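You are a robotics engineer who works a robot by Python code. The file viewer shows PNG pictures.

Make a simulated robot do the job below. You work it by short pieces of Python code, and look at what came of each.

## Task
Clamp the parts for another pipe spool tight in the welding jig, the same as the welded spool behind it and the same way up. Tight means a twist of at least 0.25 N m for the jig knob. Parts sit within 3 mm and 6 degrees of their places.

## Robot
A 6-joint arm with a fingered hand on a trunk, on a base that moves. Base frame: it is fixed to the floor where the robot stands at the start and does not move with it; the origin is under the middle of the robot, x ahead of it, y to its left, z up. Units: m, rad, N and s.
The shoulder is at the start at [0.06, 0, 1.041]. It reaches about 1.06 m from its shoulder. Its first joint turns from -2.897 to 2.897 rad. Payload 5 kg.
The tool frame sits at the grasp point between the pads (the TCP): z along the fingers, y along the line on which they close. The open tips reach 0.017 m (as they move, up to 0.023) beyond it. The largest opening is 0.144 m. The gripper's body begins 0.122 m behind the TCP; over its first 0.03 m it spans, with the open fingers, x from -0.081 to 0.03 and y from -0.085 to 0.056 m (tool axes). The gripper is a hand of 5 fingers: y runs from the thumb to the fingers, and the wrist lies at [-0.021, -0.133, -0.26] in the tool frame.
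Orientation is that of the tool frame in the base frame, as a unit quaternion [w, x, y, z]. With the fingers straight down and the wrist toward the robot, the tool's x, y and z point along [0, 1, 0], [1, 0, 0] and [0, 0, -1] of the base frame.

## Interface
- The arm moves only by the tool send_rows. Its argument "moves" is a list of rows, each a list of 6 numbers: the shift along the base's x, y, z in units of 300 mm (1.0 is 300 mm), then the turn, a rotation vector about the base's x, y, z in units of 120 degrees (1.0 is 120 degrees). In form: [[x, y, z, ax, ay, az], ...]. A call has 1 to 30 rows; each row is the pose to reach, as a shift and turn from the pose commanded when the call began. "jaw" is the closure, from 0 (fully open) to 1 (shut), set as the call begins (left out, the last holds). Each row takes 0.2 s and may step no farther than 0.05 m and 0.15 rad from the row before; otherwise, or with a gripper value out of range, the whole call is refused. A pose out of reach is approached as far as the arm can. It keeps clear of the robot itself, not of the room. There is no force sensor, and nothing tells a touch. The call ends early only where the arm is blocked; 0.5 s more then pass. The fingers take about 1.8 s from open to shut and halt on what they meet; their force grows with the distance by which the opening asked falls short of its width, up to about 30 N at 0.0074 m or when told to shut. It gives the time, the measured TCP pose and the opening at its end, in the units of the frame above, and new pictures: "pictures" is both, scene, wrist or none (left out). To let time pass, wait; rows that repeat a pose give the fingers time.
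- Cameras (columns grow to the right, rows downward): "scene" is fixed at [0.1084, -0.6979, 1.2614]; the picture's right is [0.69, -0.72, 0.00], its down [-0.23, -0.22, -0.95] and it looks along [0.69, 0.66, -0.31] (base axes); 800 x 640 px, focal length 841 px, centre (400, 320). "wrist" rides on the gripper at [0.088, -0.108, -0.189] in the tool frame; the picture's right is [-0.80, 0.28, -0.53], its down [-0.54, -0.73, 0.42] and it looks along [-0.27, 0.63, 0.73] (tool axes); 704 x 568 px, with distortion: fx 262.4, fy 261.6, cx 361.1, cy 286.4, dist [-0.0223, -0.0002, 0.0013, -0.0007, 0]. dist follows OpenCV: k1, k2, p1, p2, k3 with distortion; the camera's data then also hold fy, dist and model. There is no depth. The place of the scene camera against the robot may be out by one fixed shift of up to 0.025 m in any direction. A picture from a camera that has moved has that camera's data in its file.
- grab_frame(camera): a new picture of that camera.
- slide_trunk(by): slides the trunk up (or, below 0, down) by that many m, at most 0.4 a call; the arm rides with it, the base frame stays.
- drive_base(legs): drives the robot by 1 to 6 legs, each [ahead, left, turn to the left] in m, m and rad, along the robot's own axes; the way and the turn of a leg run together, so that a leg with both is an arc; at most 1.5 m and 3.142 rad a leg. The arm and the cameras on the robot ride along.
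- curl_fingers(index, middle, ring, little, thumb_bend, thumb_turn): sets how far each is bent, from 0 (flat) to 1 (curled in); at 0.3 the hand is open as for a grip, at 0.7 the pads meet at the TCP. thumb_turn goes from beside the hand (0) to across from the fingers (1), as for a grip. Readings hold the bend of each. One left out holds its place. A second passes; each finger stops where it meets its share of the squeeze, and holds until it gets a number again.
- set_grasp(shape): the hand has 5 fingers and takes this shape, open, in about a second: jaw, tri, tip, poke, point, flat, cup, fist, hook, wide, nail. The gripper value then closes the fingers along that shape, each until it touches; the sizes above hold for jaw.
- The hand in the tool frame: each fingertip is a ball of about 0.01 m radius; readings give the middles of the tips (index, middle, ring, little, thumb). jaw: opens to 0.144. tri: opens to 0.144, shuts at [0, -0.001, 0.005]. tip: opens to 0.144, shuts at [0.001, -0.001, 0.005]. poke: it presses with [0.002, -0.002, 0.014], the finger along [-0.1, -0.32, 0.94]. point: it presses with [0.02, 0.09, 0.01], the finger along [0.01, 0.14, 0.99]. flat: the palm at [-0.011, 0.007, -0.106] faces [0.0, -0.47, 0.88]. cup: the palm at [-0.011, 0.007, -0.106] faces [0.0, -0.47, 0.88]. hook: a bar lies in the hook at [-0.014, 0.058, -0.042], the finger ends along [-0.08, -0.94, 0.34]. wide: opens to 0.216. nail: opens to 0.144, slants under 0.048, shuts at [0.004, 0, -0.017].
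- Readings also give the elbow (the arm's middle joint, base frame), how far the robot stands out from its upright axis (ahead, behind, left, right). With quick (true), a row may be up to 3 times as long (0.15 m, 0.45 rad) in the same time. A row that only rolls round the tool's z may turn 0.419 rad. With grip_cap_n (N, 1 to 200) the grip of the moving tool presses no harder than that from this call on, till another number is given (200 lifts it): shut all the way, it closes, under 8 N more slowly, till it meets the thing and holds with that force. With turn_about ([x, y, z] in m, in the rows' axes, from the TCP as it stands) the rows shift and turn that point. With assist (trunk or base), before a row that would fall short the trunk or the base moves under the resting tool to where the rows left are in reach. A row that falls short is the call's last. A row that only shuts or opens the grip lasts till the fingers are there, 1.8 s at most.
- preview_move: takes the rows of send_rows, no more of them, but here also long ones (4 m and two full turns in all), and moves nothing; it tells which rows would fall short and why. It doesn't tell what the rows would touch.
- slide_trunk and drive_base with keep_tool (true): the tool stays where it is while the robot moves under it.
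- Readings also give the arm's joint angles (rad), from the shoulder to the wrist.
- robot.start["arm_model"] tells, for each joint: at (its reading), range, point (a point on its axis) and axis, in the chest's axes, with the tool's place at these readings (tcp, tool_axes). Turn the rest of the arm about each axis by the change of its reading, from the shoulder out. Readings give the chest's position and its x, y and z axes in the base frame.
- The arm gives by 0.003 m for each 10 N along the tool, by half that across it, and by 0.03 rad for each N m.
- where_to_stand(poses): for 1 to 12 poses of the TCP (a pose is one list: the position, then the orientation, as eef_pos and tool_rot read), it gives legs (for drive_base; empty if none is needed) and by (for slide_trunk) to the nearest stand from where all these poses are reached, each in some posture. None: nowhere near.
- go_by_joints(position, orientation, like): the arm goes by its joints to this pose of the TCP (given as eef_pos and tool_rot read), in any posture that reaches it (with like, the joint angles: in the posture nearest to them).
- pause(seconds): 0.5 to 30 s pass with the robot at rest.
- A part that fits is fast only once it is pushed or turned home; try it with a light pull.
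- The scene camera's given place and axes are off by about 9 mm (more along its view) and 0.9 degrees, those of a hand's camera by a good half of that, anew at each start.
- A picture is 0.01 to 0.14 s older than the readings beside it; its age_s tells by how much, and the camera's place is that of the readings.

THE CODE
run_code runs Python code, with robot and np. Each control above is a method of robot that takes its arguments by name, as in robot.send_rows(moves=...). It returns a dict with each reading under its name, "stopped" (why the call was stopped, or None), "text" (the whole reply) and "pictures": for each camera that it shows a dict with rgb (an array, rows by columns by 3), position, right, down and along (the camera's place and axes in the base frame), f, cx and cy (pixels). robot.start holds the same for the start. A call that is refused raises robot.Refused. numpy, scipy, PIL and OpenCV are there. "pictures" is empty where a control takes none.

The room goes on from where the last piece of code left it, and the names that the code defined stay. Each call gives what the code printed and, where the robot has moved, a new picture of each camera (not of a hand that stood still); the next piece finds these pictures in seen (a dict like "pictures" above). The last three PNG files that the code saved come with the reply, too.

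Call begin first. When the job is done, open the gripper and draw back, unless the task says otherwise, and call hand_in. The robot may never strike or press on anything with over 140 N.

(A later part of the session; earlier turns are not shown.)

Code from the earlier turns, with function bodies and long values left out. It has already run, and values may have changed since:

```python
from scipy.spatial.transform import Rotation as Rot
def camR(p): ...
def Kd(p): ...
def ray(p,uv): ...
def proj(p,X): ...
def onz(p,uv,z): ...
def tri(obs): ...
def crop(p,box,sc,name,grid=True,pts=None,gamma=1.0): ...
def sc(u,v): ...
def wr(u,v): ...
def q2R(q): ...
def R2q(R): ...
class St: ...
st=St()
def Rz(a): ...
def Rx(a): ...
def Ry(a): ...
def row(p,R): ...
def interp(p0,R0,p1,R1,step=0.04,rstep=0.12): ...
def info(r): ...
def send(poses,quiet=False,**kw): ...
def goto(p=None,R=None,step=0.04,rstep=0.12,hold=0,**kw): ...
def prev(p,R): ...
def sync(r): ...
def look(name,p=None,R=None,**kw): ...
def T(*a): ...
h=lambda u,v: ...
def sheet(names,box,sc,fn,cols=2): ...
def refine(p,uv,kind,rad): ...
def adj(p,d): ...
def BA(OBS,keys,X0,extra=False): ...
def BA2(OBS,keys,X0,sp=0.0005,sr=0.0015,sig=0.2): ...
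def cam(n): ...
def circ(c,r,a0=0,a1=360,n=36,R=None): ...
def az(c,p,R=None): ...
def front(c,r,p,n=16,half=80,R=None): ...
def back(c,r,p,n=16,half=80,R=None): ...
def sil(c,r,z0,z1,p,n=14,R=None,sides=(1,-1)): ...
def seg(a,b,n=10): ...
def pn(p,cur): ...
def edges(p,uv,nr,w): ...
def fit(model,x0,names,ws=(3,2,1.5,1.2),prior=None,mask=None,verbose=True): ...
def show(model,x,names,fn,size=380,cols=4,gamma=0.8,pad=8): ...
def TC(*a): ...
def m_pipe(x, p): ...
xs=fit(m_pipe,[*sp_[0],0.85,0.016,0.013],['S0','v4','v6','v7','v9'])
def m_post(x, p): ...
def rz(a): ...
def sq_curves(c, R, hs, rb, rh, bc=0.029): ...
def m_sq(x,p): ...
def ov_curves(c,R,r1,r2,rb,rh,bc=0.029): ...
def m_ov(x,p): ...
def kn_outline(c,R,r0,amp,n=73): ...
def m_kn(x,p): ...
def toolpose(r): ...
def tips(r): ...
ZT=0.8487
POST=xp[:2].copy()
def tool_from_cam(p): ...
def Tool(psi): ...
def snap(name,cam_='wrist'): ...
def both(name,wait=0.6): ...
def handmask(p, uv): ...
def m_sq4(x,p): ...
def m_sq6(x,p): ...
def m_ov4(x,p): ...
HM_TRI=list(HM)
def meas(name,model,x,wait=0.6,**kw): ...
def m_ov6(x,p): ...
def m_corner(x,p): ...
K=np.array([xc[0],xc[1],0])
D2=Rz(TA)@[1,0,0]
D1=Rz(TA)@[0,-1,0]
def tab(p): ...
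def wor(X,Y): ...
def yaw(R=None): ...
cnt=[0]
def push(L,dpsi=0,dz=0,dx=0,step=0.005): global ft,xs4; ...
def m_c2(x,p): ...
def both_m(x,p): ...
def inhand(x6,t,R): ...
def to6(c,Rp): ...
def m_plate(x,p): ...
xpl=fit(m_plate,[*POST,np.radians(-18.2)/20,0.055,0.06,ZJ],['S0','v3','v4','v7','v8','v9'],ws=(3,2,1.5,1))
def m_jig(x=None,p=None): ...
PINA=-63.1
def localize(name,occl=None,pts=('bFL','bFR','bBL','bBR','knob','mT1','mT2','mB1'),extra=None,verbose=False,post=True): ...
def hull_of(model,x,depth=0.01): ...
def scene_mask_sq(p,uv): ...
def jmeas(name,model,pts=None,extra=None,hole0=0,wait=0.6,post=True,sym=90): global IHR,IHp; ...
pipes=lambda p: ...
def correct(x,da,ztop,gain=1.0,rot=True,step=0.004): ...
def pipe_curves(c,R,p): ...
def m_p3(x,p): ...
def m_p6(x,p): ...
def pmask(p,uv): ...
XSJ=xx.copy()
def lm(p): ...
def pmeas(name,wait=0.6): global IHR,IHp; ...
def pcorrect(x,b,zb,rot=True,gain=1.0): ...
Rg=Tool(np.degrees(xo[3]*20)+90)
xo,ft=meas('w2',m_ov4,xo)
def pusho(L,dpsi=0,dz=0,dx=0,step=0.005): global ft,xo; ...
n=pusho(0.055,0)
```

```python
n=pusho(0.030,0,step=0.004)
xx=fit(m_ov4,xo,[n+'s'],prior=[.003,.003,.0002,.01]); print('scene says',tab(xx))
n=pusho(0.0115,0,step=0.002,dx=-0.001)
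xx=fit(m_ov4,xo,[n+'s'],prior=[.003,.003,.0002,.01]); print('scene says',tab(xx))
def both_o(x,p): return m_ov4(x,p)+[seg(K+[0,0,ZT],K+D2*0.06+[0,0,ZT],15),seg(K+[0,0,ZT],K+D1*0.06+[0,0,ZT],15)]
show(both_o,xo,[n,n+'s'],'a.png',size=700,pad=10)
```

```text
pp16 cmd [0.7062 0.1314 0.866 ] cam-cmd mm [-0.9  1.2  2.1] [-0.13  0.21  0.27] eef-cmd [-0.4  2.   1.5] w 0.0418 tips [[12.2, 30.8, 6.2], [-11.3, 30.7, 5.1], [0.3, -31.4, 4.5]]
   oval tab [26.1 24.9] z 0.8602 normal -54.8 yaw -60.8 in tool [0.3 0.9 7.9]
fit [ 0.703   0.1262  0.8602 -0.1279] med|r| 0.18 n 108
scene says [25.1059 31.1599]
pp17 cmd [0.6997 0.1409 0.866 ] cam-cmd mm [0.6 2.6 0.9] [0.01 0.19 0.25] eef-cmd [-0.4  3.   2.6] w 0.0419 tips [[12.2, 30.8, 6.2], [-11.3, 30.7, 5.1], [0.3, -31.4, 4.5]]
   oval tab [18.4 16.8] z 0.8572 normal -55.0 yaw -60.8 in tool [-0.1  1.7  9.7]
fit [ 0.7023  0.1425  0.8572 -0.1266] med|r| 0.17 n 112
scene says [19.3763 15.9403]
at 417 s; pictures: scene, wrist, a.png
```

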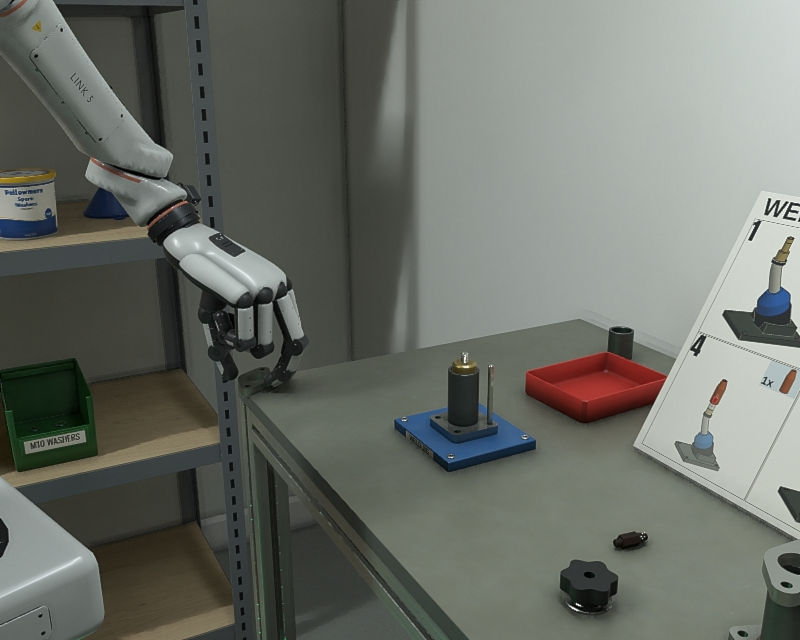

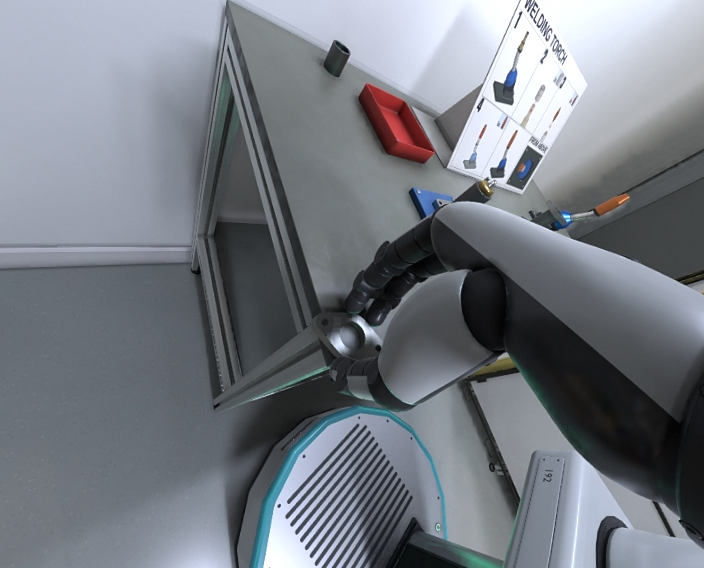

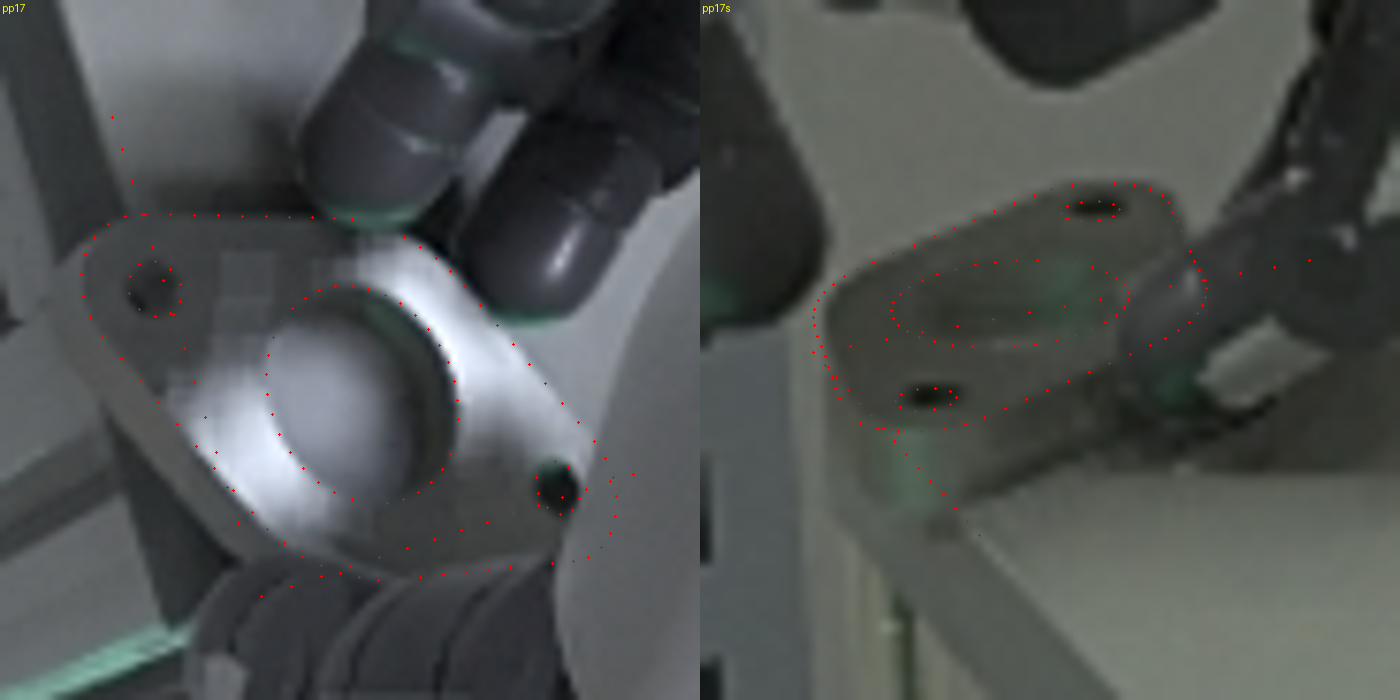

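```python
goto(jaw=0.58,hold=4,quiet=True)
goto(st.p+[0,0,0.04],step=0.01,quiet=True)
psi=np.degrees(xo[3]*20)+180
Rg=Tool(psi)
goto(np.r_[xo[:2]-[0.0005,0.0012],0.90]-Rg@[0,0.0025,0],Rg,quiet=True,jaw=0.38)
HM=[(312,395),(335,378),(372,372),(380,345),(392,318),(368,310),(346,295),(362,255),(440,200),(704,300),(704,568),(400,435),(318,425)]
xo,ft=meas('x0',m_ov4,xo); print(tab(xo))
goto(st.p+st.R@[ft[0],ft[1]-0.0025,0.022],Tool(np.degrees(xo[3]*20)+180),step=0.008,quiet=True)
xo,ft=meas('x1',m_ov4,xo)
goto(st.p+st.R@[ft[0],ft[1]-0.0025,ft[2]-0.0015],step=0.004,quiet=True)
xo,ft=meas('x2',m_ov4,xo); print(tab(xo),yaw())
print('tips tab',[tab(q).round(1) for q in tips(st.last)[[0,1,4]]],tips(st.last)[[0,1,4],2]-ZT)
show(both_o,xo,['x2','x2s'],'a.png',size=700,pad=24)
```

```text
x0 cmd [0.6985 0.1394 0.9   ] cam-cmd mm [0.5 1.1 2.2] [-0.19  0.38  0.04] eef-cmd [0.3 1.4 2.8] w 0.088 tips [[12.7, 54.0, 6.4], [-11.7, 55.4, 6.6], [0.9, -55.5, 4.1]]
   part [0.7021 0.1404 0.8583] ang [-144.8] in tool mm [-1.9  2.8 43.9]
[19.8483 17.9891]
x1 cmd [0.6999 0.138  0.878 ] cam-cmd mm [0.2 2.  2. ] [-0.17  0.32 -0.16] eef-cmd [-0.2  3.6  1.8] w 0.088 tips [[12.7, 54.0, 6.4], [-11.7, 55.4, 6.6], [0.9, -55.5, 4.1]]
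   part [0.7014 0.1403 0.8586] ang [-144.9] in tool mm [-0.5  1.4 21.3]
x2 cmd [0.6992 0.1369 0.8582] cam-cmd mm [-0.7  2.8  1.3] [-0.17  0.35 -0.12] eef-cmd [-1.1  1.1  2.7] w 0.088 tips [[12.7, 54.0, 6.4], [-11.7, 55.4, 6.6], [0.9, -55.5, 4.1]]
   part [0.7026 0.1414 0.858 ] ang [-145.] in tool mm [-0.9  4.3  1.5]
[20.0381 16.8226] 35.17670238292166
tips tab [array([ 39.1, -29.2]), array([ 59.4, -15.7]), array([-17.3,  65.3])] [0.0053 0.0051 0.0086]
at 428 s; pictures: scene, wrist, a.png
```

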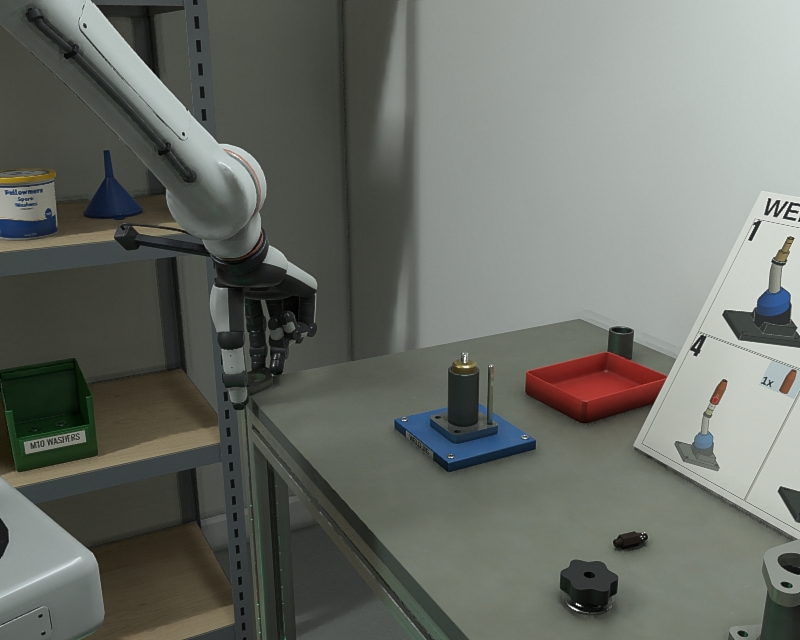

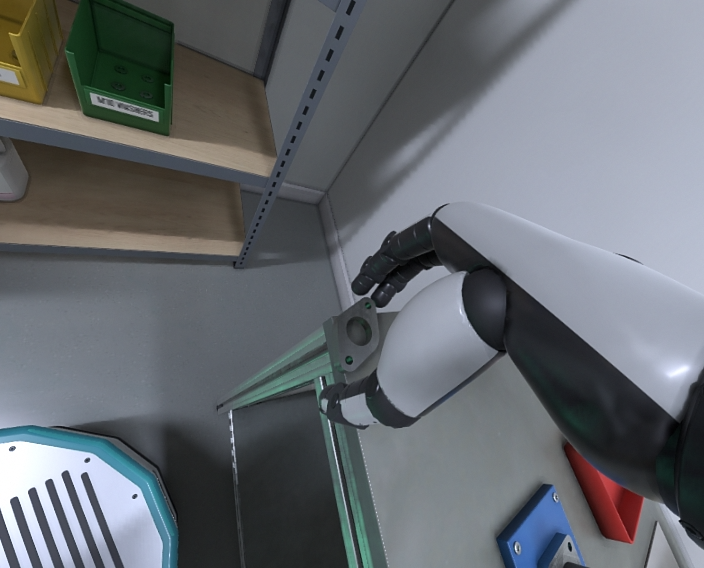

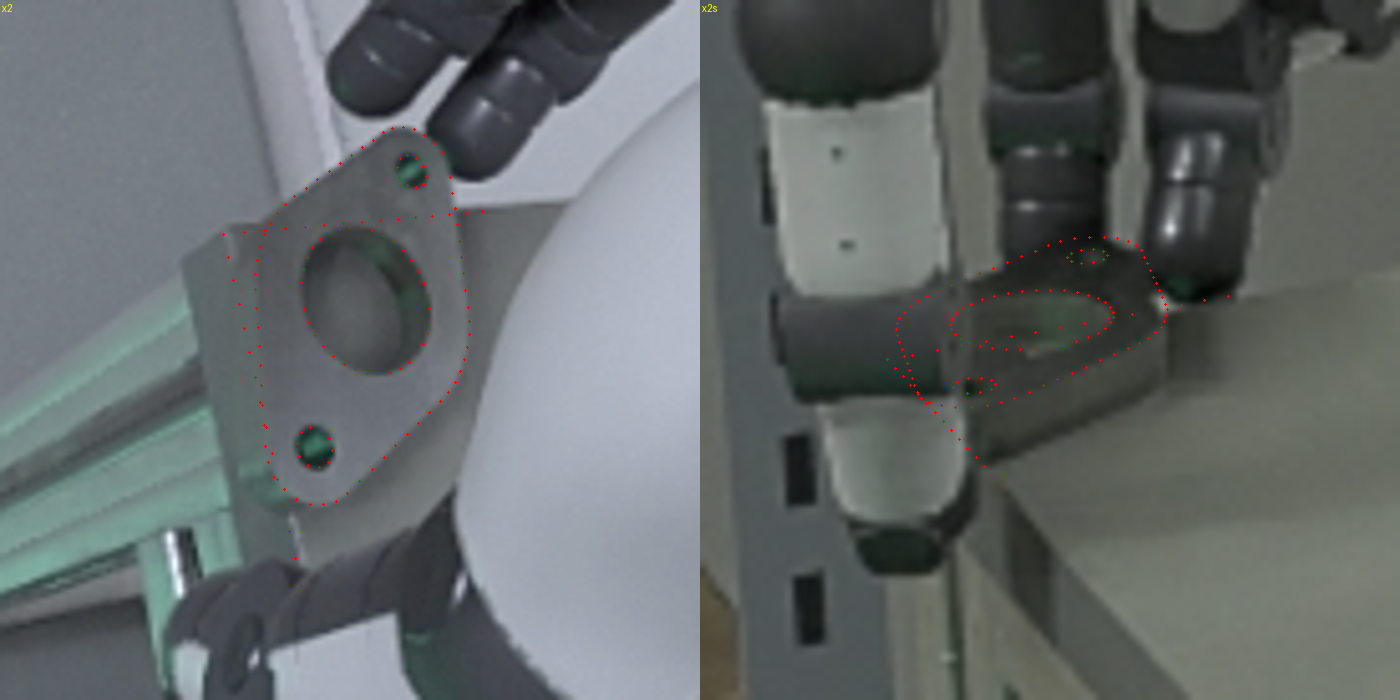

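```python
goto(st.p+st.R@[-0.0006,0.0012,0],quiet=True)
goto(jaw=0.5,hold=4,quiet=True)
HM=[(320,392),(335,374),(372,368),(380,345),(392,320),(372,316),(368,296),(348,300),(346,290),(362,255),(440,200),(704,300),(704,568),(400,435),(322,415)]
xo,ft=meas('x3',m_ov4,xo); print(tab(xo))
goto(jaw=1.0,grip_cap_n=5,hold=6,quiet=True)
xo,ft=meas('x4',m_ov4,xo); print(tab(xo))
print('tips tab',[tab(q).round(1) for q in tips(st.last)[[0,1,4]]],tips(st.last)[[0,1,4],2]-ZT)
show(both_o,xo,['x4','x4s'],'a.png',size=700,pad=24)
```

```text
x3 cmd [0.7006 0.1371 0.8582] cam-cmd mm [0.7 2.1 1.6] [-0.16  0.23 -0.1 ] eef-cmd [-0.5  3.   0.3] w 0.072 tips [[11.9, 45.2, 6.1], [-12.0, 45.8, 5.6], [0.1, -47.8, 4.2]]
   part [0.7046 0.1409 0.8587] ang [-145.9] in tool mm [-0.5  3.7  1.1]
[22.0333 16.7011]
x4 cmd [0.7006 0.1371 0.8582] cam-cmd mm [0.5 2.4 1.8] [-0.19  0.28 -0.06] eef-cmd [-0.5  3.1  0.5] w 0.0646 tips [[12.8, 40.3, 6.3], [-12.6, 46.2, 5.4], [0.0, -42.8, 5.1]]
   part [0.705  0.1396 0.859 ] ang [-148.3] in tool mm [-2.1  3.3  1. ]
[22.8836 17.7953]
tips tab [array([ 31.9, -21.1]), array([ 55.8, -10.6]), array([-7.7, 53. ])] [0.0034 0.0043 0.0052]
at 433 s; pictures: scene, wrist, a.png
```

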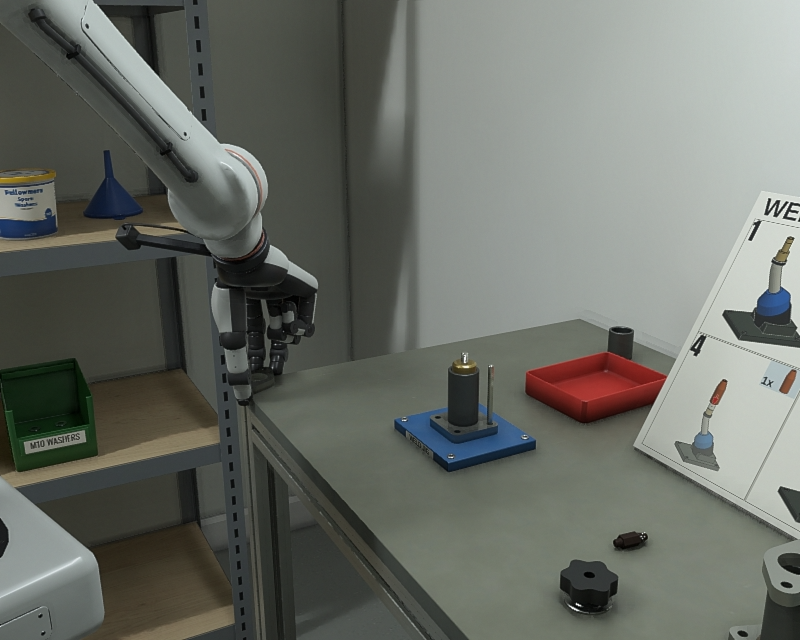

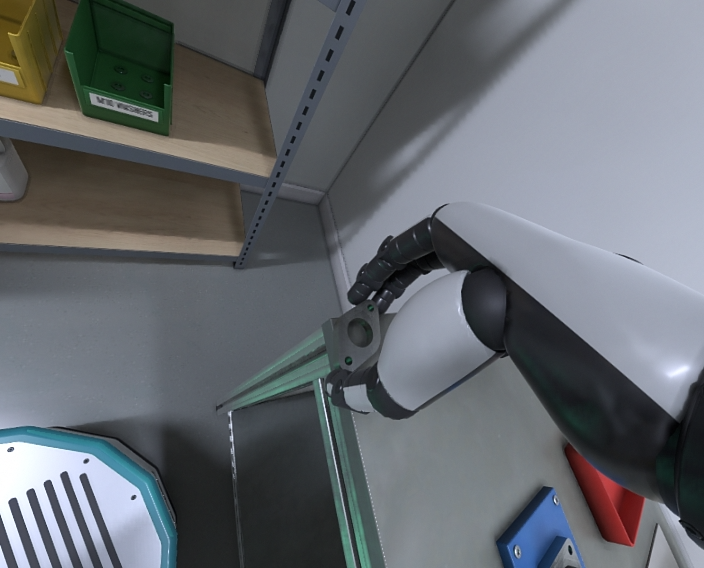

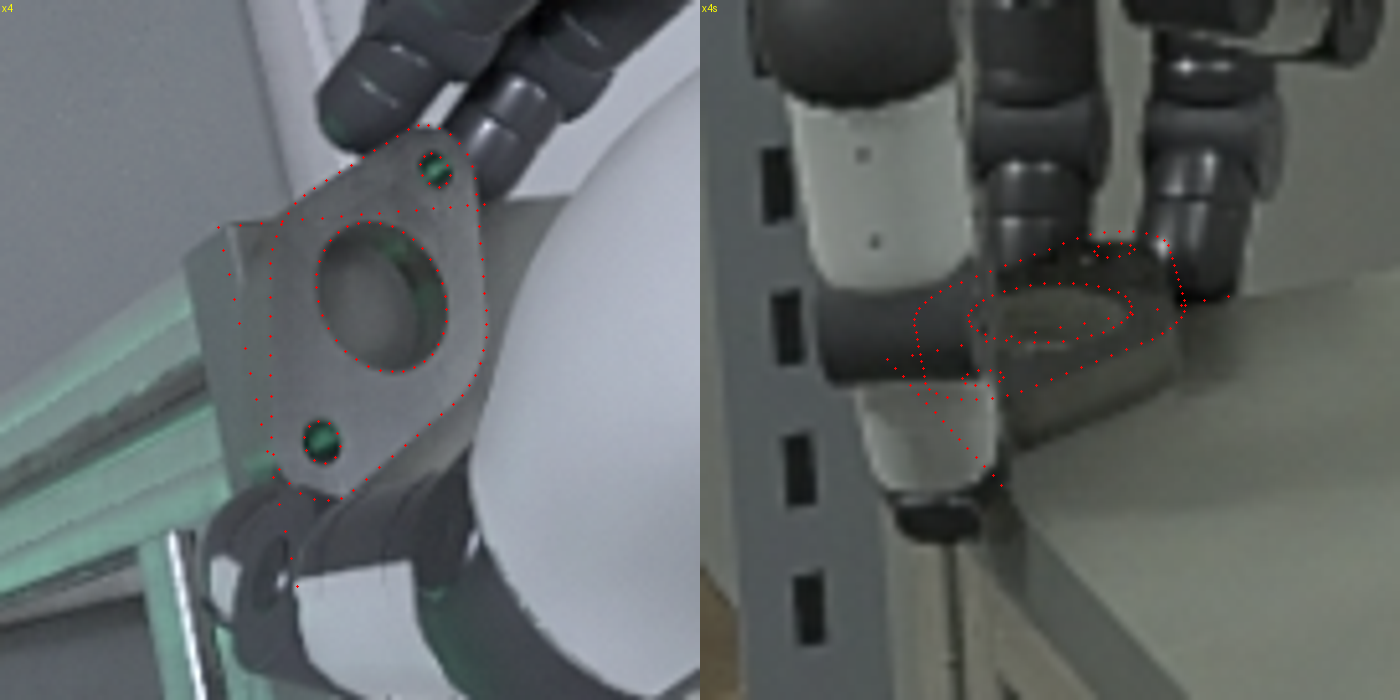

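```python
goto(jaw=1.0,grip_cap_n=10,hold=4,quiet=True)
xo,ft=meas('x5',m_ov4,xo,wait=1.0); print(tab(xo))
xo,ft2=meas('x6',m_ov4,xo,wait=2.0)
if np.abs(ft2-ft).max()<0.0006 and abs(ft2[0])<0.005:
    goto(st.p+[0,0,0.005],step=0.0015,quiet=True)
    xo6,ft=meas('x7',m_ov6,np.r_[xo+[0,0,0.004,0],0,0],ws=(3,2,1.5,1))
    xo6,ft=meas('x8',m_ov6,xo6,wait=3)
    show(m_ov6,xo6,['x8','x8s'],'a.png',size=700,pad=24)
```

```text
x5 cmd [0.7006 0.1371 0.8582] cam-cmd mm [0.6 2.4 1.4] [-0.17  0.26 -0.04] eef-cmd [-0.5  3.2  0.2] w 0.0642 tips [[10.5, 39.8, 5.5], [-12.9, 45.3, 5.1], [0.7, -42.3, 4.4]]
   part [0.7052 0.1398 0.859 ] ang [-149.1] in tool mm [-2.2  3.5  0.6]
[23.0312 17.5823]
x6 cmd [0.7006 0.1371 0.8582] cam-cmd mm [0.6 2.5 1.4] [-0.17  0.26 -0.04] eef-cmd [-0.5  3.2  0.2] w 0.0642 tips [[13.0, 39.4, 6.4], [-12.9, 45.3, 5.1], [0.7, -42.3, 4.4]]
   part [0.7052 0.1398 0.8591] ang [-149.1] in tool mm [-2.1  3.4  0.5]
x7 cmd [0.7006 0.1371 0.8632] cam-cmd mm [-0.4  0.9  1. ] [-0.23  0.34 -0.08] eef-cmd [-0.7  2.8  2.2] w 0.0641 tips [[12.6, 39.8, 5.4], [-12.9, 45.3, 5.1], [0.7, -42.3, 4.4]]
   part [0.7046 0.1384 0.8634] ang [-148.6   -0.7   -0.8] in tool mm [-2.2  3.8  0.8]
x8 cmd [0.7006 0.1371 0.8632] cam-cmd mm [-0.4  0.9  1. ] [-0.23  0.34 -0.08] eef-cmd [-0.7  2.9  2.2] w 0.0637 tips [[11.4, 40.0, 6.6], [-12.9, 45.3, 5.1], [0.7, -42.3, 4.4]]
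   part [0.7044 0.1386 0.863 ] ang [-149.6   -2.7   -2.2] in tool mm [-1.9  3.8  1.2]
at 442 s; pictures: scene, wrist, a.png
```

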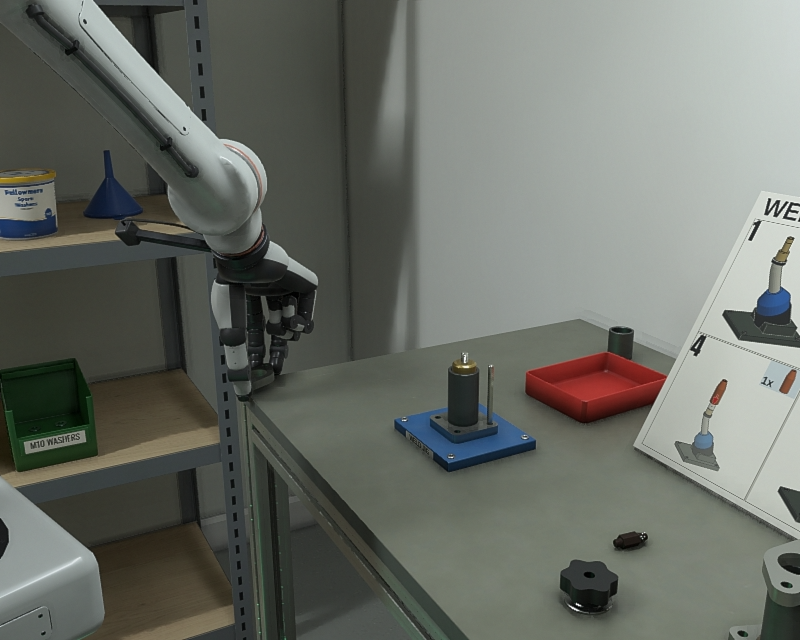

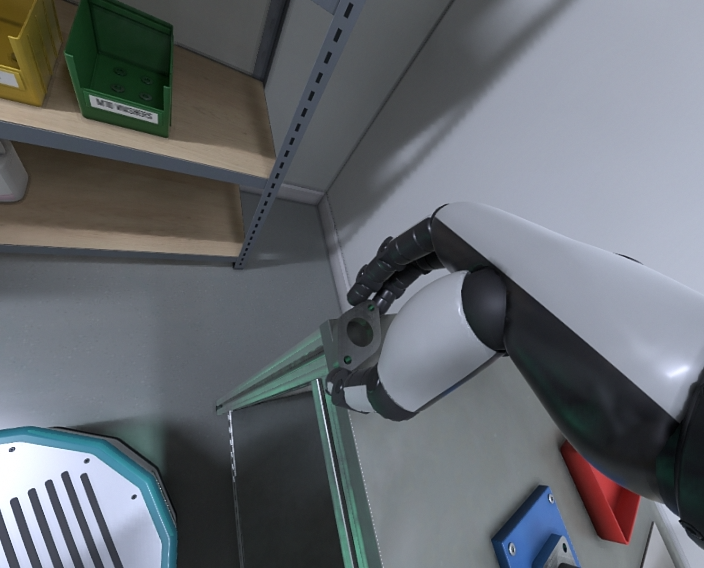

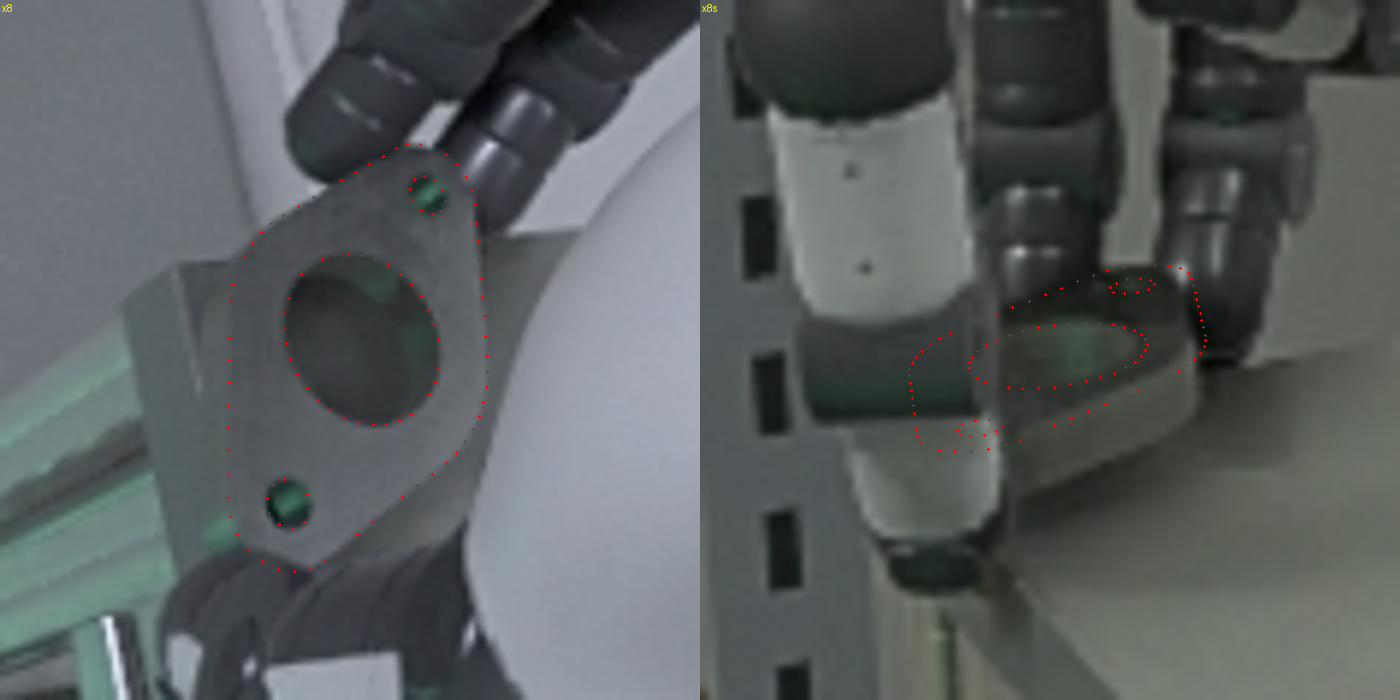

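```python
for i in range(4):
    xo6,ft=meas('x9',m_ov6,xo6,wait=1.0)
    if np.abs(np.degrees(xo6[4:]*20)).max()>7: break
show(m_ov6,xo6,['x9','x9s'],'a.png',size=700,pad=24)
```

```text
x9 cmd [0.7006 0.1371 0.8632] cam-cmd mm [-0.4  0.9  1. ] [-0.23  0.34 -0.08] eef-cmd [-0.7  2.9  2.2] w 0.0637 tips [[11.4, 40.0, 6.6], [-12.9, 45.3, 5.1], [0.7, -42.3, 4.4]]
   part [0.7043 0.1386 0.8631] ang [-149.6   -2.7   -2.1] in tool mm [-1.9  3.7  1. ]
x9 cmd [0.7006 0.1371 0.8632] cam-cmd mm [-0.4  0.9  1. ] [-0.23  0.34 -0.08] eef-cmd [-0.7  2.9  2.2] w 0.0637 tips [[11.4, 40.0, 6.6], [-12.9, 45.3, 5.1], [0.7, -42.3, 4.4]]
   part [0.7043 0.1386 0.8631] ang [-149.6   -2.7   -2.1] in tool mm [-1.9  3.7  1.1]
x9 cmd [0.7006 0.1371 0.8632] cam-cmd mm [-0.4  0.9  1. ] [-0.23  0.35 -0.09] eef-cmd [-0.7  2.9  2.2] w 0.0631 tips [[11.6, 39.3, 6.1], [-12.9, 45.3, 5.1], [-1.0, -42.6, 4.3]]
   part [0.7042 0.1381 0.8631] ang [-148.9   -3.3   -2.4] in tool mm [-2.2  3.3  1.1]
x9 cmd [0.7006 0.1371 0.8632] cam-cmd mm [-0.4  0.9  1. ] [-0.23  0.34 -0.08] eef-cmd [-0.7  2.9  2.2] w 0.0631 tips [[11.6, 39.3, 6.1], [-12.9, 45.3, 5.1], [-1.0, -42.6, 4.3]]
   part [0.7042 0.1381 0.8631] ang [-148.9   -3.2   -2.3] in tool mm [-2.2  3.3  1.1]
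at 446 s; pictures: scene, wrist, a.png
```

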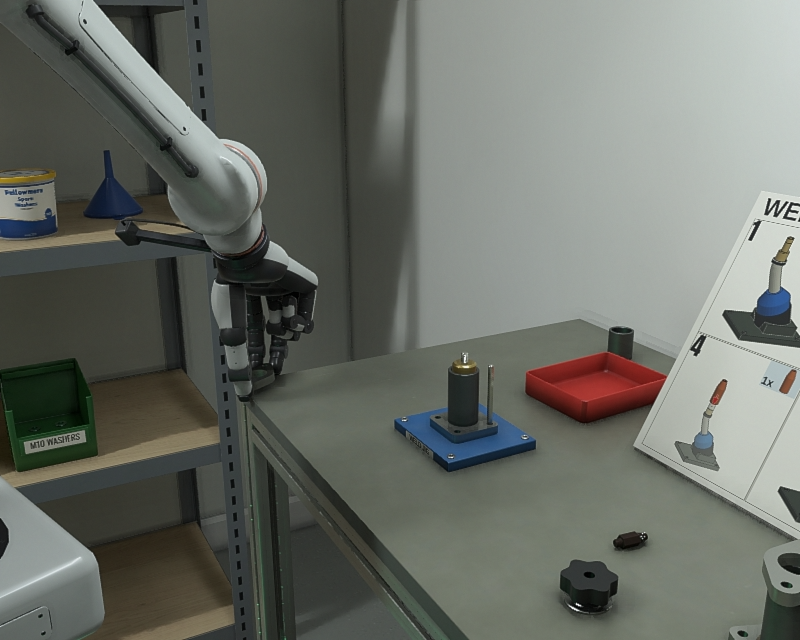

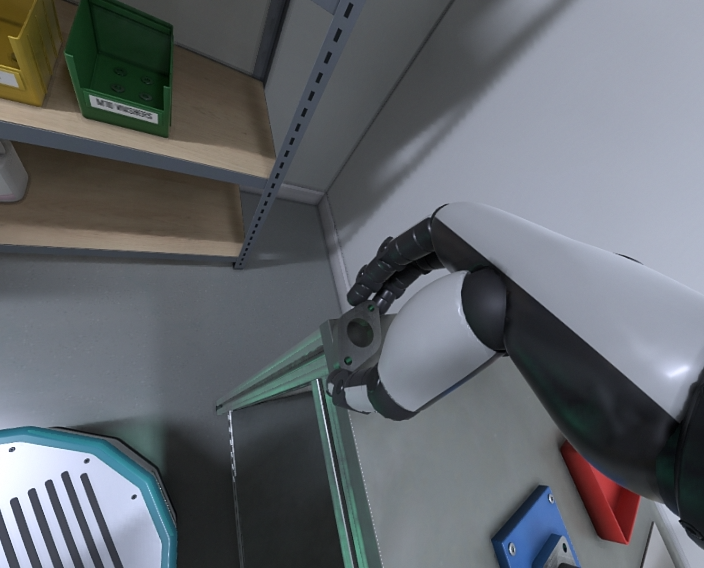

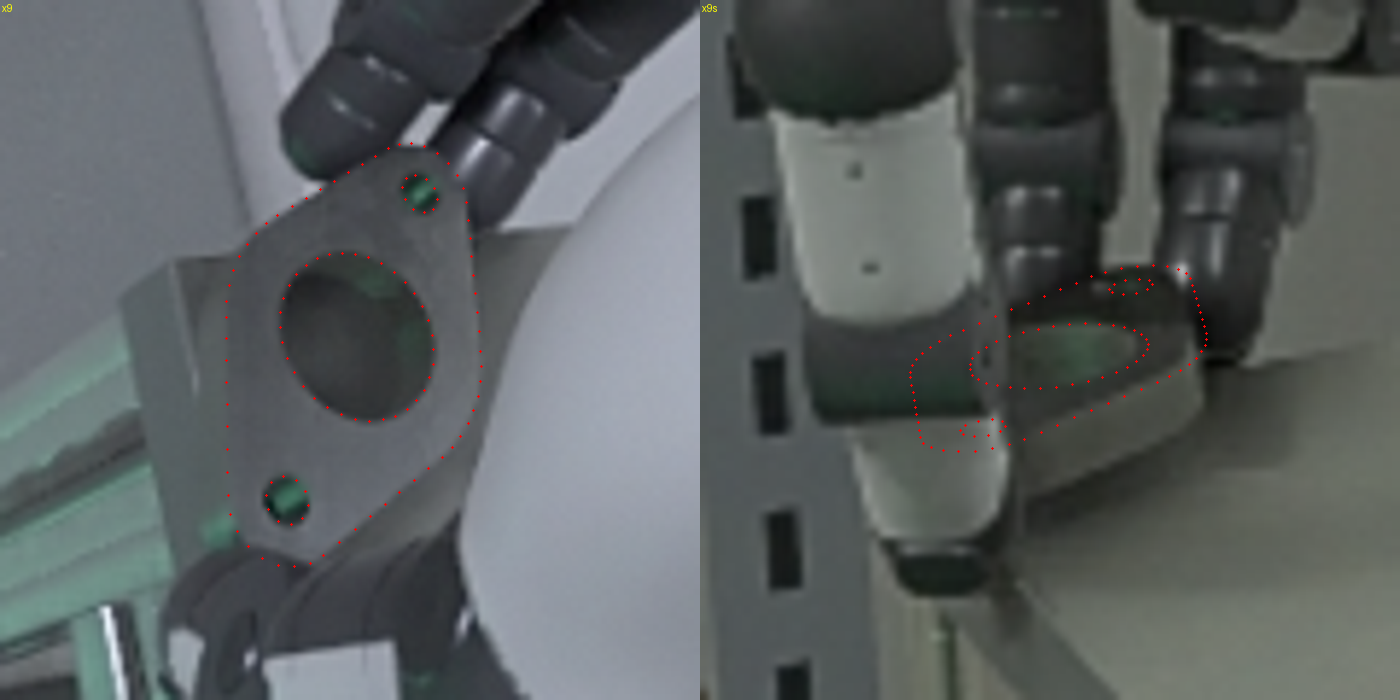

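```python
t,R=tool_from_cam(cam('x9')); IHp,IHR=inhand(xo6,t,R)
def hmeas(name,model,wait=0.6):
    global IHp,IHR
    t,R=both(name,wait)
    x=fit(model,to6(t+R@IHp,R@IHR),[name],mask=handmask,verbose=False)
    IHp,IHR=inhand(x,t,R)
    nz=-IHR[:,2]; ax=IHR[:,0]
    print('   in hand',(IHp*1000).round(1),'roll %.1f pitch %.1f yaw %.1f'%(np.degrees(np.arcsin(nz[0])),np.degrees(np.arcsin(nz[1])),np.degrees(np.arctan(ax[0]/ax[1]))))
    return x
goto(st.p+[0,0,0.009],step=0.003,quiet=True)
goto(st.p+D1*0.045+D2*0.04,step=0.008,quiet=True)
xo6=hmeas('y0',m_ov6)
for w in (2,4,6):
    xo6=hmeas('y1',m_ov6,w)
show(m_ov6,xo6,['y1','y1s'],'a.png',size=700,pad=24)
```

```text
y0 cmd [0.7247 0.082  0.8722] cam-cmd mm [0.6 0.2 2. ] [-0.22  0.31 -0.09] eef-cmd [1.5 2.7 2.5] w 0.0635 tips [[11.8, 40.3, 5.8], [-12.9, 45.3, 5.1], [-0.6, -42.4, 4.5]]
   in hand [-1.5  2.9 -0.2] roll -2.8 pitch 0.3 yaw -4.6
y1 cmd [0.7247 0.082  0.8722] cam-cmd mm [0.6 0.2 2. ] [-0.22  0.31 -0.09] eef-cmd [1.5 2.7 2.5] w 0.0635 tips [[11.8, 40.3, 5.8], [-12.9, 45.3, 5.1], [-0.6, -42.4, 4.5]]
   in hand [-1.5  2.8 -0.2] roll -3.0 pitch -0.1 yaw -4.7
y1 cmd [0.7247 0.082  0.8722] cam-cmd mm [0.7 0.2 2. ] [-0.22  0.31 -0.09] eef-cmd [1.5 2.7 2.5] w 0.0635 tips [[11.8, 40.3, 5.8], [-12.9, 45.3, 5.1], [-0.6, -42.4, 4.5]]
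   in hand [-1.5  2.8 -0.2] roll -3.0 pitch 0.0 yaw -4.7
y1 cmd [0.7247 0.082  0.8722] cam-cmd mm [0.6 0.2 2. ] [-0.22  0.31 -0.09] eef-cmd [1.5 2.7 2.5] w 0.0635 tips [[11.8, 40.3, 5.8], [-12.9, 45.3, 5.1], [-0.6, -42.4, 4.5]]
   in hand [-1.6  3.  -0. ] roll -2.9 pitch 0.2 yaw -4.6
at 462 s; pictures: scene, wrist, a.png
```

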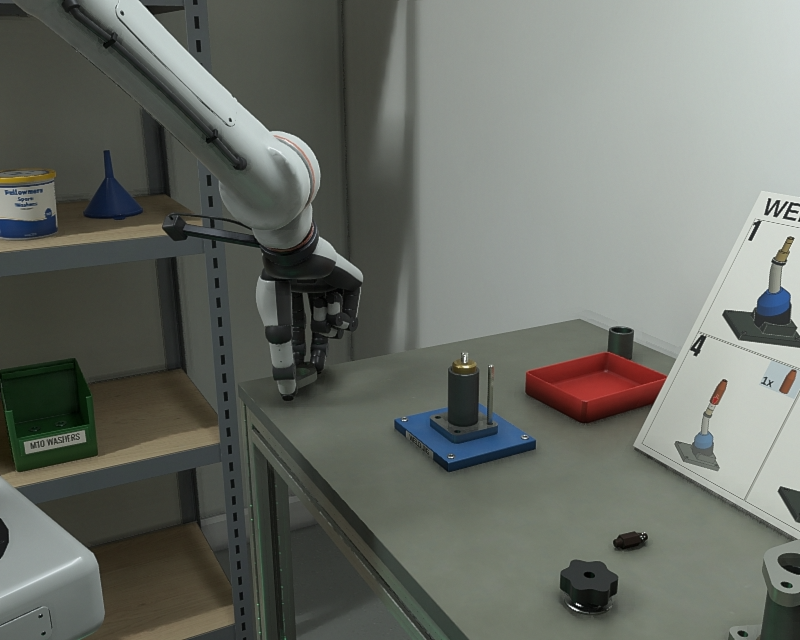

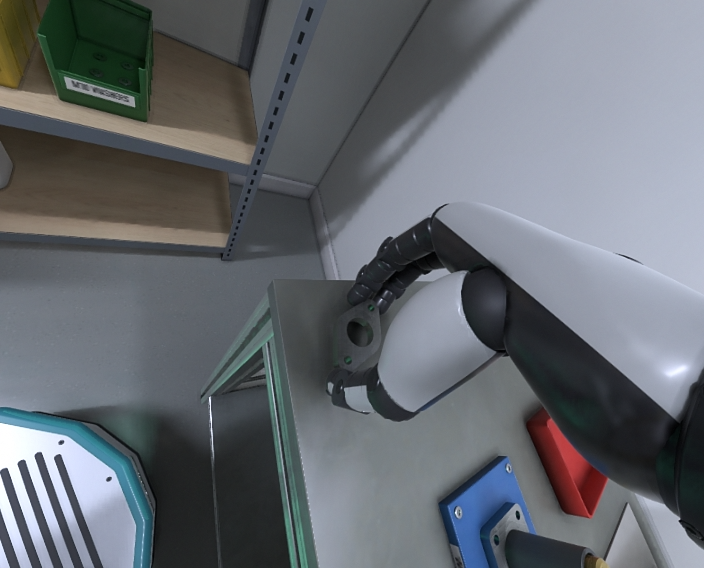

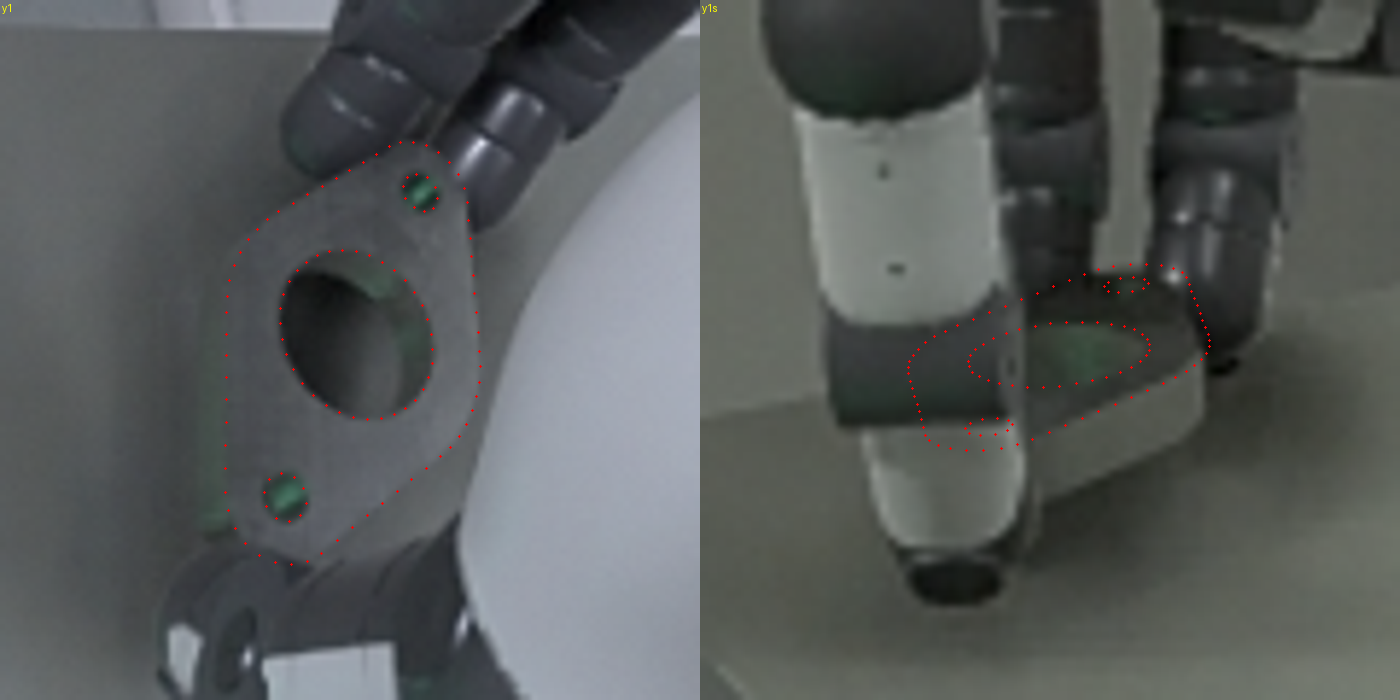

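```python
def level_R(): 
    return Rz(PINA+180)@IHR.T
Rg=level_R()
goto(st.p+[0,0,0.004],Tool(-20),rstep=0.08,quiet=True)
goto(st.p,Rg,rstep=0.08,quiet=True)
xo6=hmeas('y2',m_ov6)
Rg=level_R()
goto([0.735,0.02,0.985],Rg,step=0.015,quiet=True)
goto(np.r_[POST-[0.0005,0.0015],0.985]-Rg@IHp,Rg,step=0.015,quiet=True)
goto(st.p+[0,0,-0.015],step=0.005,quiet=True)
def lm2(p): return m_pipe(xs,p)+m_sq4(XSJ,p)[1:]
def ojmeas(name,wait=0.6):
    global IHp,IHR
    t,R=both(name,wait)
    x=to6(t+R@IHp,R@IHR)
    occ=np.r_[hull_of(m_ov6,x),circ([*POST,0.87],0.0167)]
    localize(name,occ,extra=lm2,verbose=True,post=False)
    t,R=tool_from_cam(cam(name)); x=to6(t+R@IHp,R@IHR)
    xw=fit(m_ov6,x,[name],mask=handmask,verbose=False)
    x=fit(m_ov6,xw,[name,name+'s'],mask=handmask,verbose=False,ws=(1.5,1.2,1))
    for lab,y in (('wrist',xw),('both ',x)):
        da=(np.degrees(y[3]*20)-PINA+90)%180-90
        Rp=Rot.from_rotvec([y[4]*20,y[5]*20,0]).as_matrix()@rz(y[3]*20)
        b=y[:3]+Rp@[0,0,-0.01]; hb=y[:3]+Rp@[-0.029,0,-0.01]
        print('   %s bore off'%lab,((b[:2]-POST)*1000).round(2),'hole off',((hb[:2]-POST-0.029*Rz(PINA)[:2,0])*1000).round(2),'top z %.4f'%y[2],'dang %.2f'%da,'tilt',np.degrees(y[4:]*20).round(2))
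    IHp,IHR=inhand(x,t,R); print('   in hand',(IHp*1000).round(2))
    return x,da
xo6,da=ojmeas('z0')
show(lambda x,p:m_ov6(x,p)+m_plate(xpl,p),xo6,['z0','z0s'],'a.png',size=700,pad=6)
```

```text
y2 cmd [0.7247 0.082  0.8762] cam-cmd mm [0.7 1.5 2.3] [-0.08  0.11  0.04] eef-cmd [-1.1  2.7 -0.2] w 0.0 tips [[11.8, 6.0, 5.2], [-12.6, 5.6, 4.8], [0.5, -7.5, 2.7]]
   in hand [  6.9  -8.1 -18.8] roll 4.8 pitch -2.7 yaw -9.4
z0 cmd [ 0.7623 -0.1685  0.9522] cam-cmd mm [-0.3  0.8  4.5] [ 0.03 -0.07  0.13] eef-cmd [0.5 1.  5.5] w 0.0 tips [[11.8, 6.0, 5.2], [-12.6, 5.8, 4.2], [-0.9, -6.7, 2.7]]
   loc [ 0.41 -0.75  0.6 ] [ 0.21 -0.01 -0.02] [('bFL', [0.6, 0.0]), ('bBL', [0.2, -0.2])]
   wrist bore off [ -0.34 -14.55] hole off [  0.7  -13.96] top z 0.9627 dang 2.18 tilt [-6.26  6.07]
   both  bore off [ -0.4  -14.93] hole off [  0.77 -14.25] top z 0.9627 dang 2.39 tilt [-7.72  6.87]
   in hand [ 1.24  0.98 -5.69]
at 474 s; pictures: scene, wrist, a.png
```

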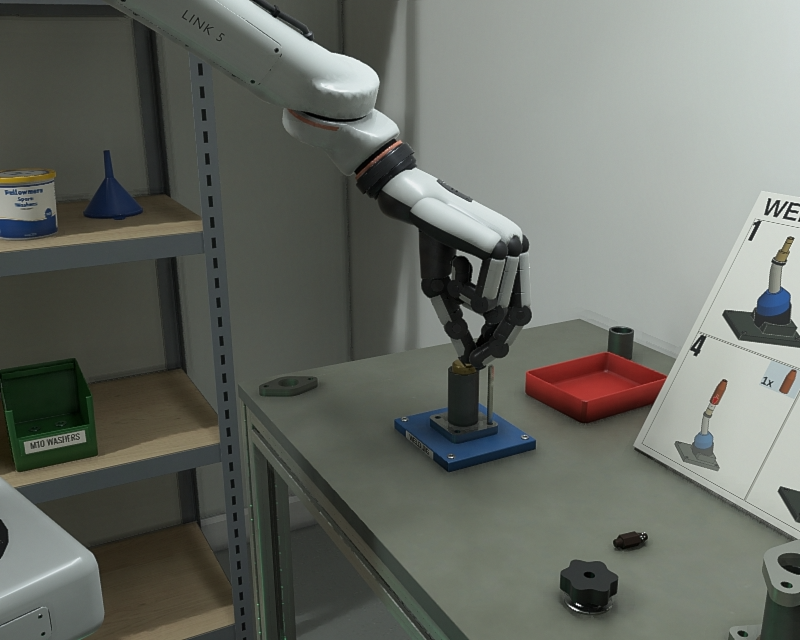

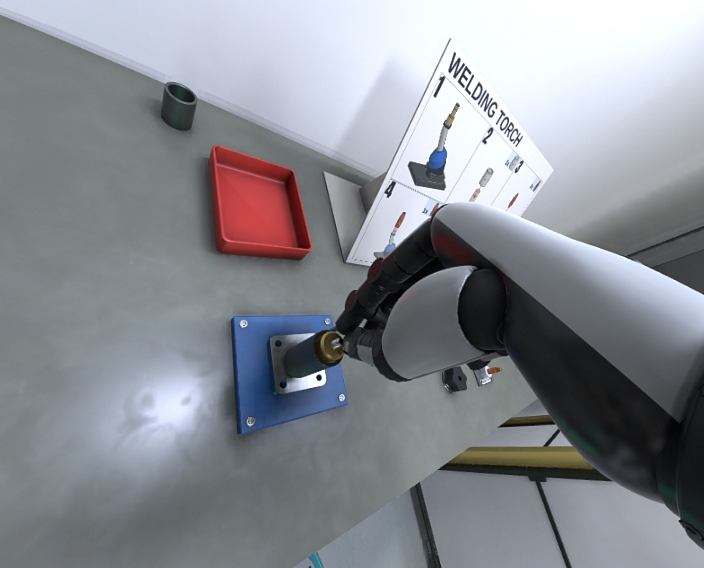

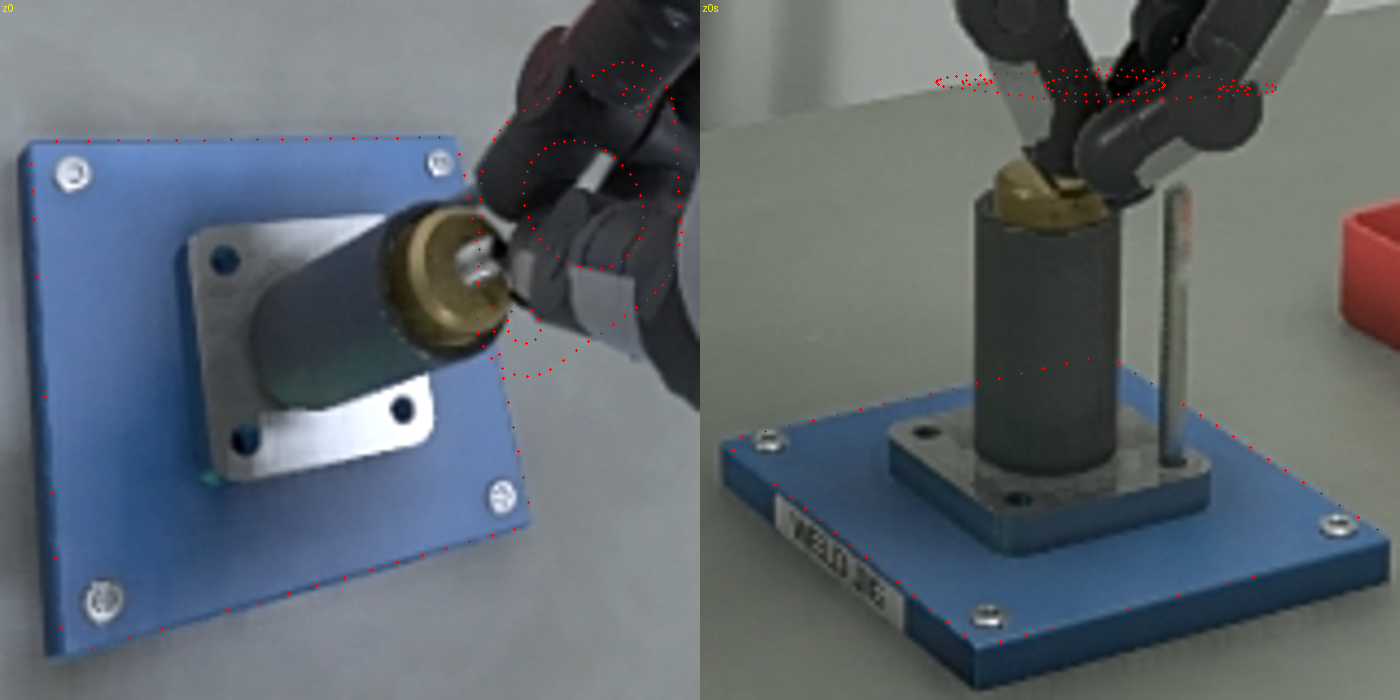

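```python
goto(st.p+[0,0,0.05],step=0.008,quiet=True)
goto(jaw=0.55,grip_cap_n=200,hold=5,quiet=True)
HM=HM_TRI
goto([0.76,-0.08,1.0],Tool(-30),quiet=True)
t,R=both('a0')
localize('a0',extra=lm2,verbose=True,post=False)
print(onz(cam('a0s'),(288.5,382),0.8586))
goto([0.73,0.07,0.95],Tool(-20),quiet=True)
t,R=both('a1')
crop(cam('a1'),(220,260,420,440),6,'a.png',gamma=0.7)
crop(cam('a0s'),(230,330,550,480),4,'b.png',gamma=0.7)
crop(cam('y2'),(280,260,440,440),5,'c.png',gamma=0.7)
```

```text
a0 cmd [ 0.76 -0.08  1.  ] cam-cmd mm [0.3 1.4 2. ] [-0.14  0.25  0.15] eef-cmd [0.6 3.6 2.7] w 0.0639 tips [[12.2, 42.6, 6.6], [-11.9, 42.7, 6.1], [-1.2, -43.8, 3.0]]
   loc [-0.23 -0.2   0.25] [ 0.17 -0.03 -0.02] [('bFL', [0.3, -0.2]), ('bBL', [0.2, -0.1])]
[0.7196 0.0947 0.8586]
a1 cmd [0.73 0.07 0.95] cam-cmd mm [-0.   1.6  1.7] [-0.22  0.16  0.05] eef-cmd [-0.8  2.8  3.1] w 0.0638 tips [[12.2, 42.6, 6.6], [-11.9, 42.7, 6.1], [-1.2, -43.8, 3.0]]
at 482 s; pictures: scene, wrist, a.png, b.png, c.png
```

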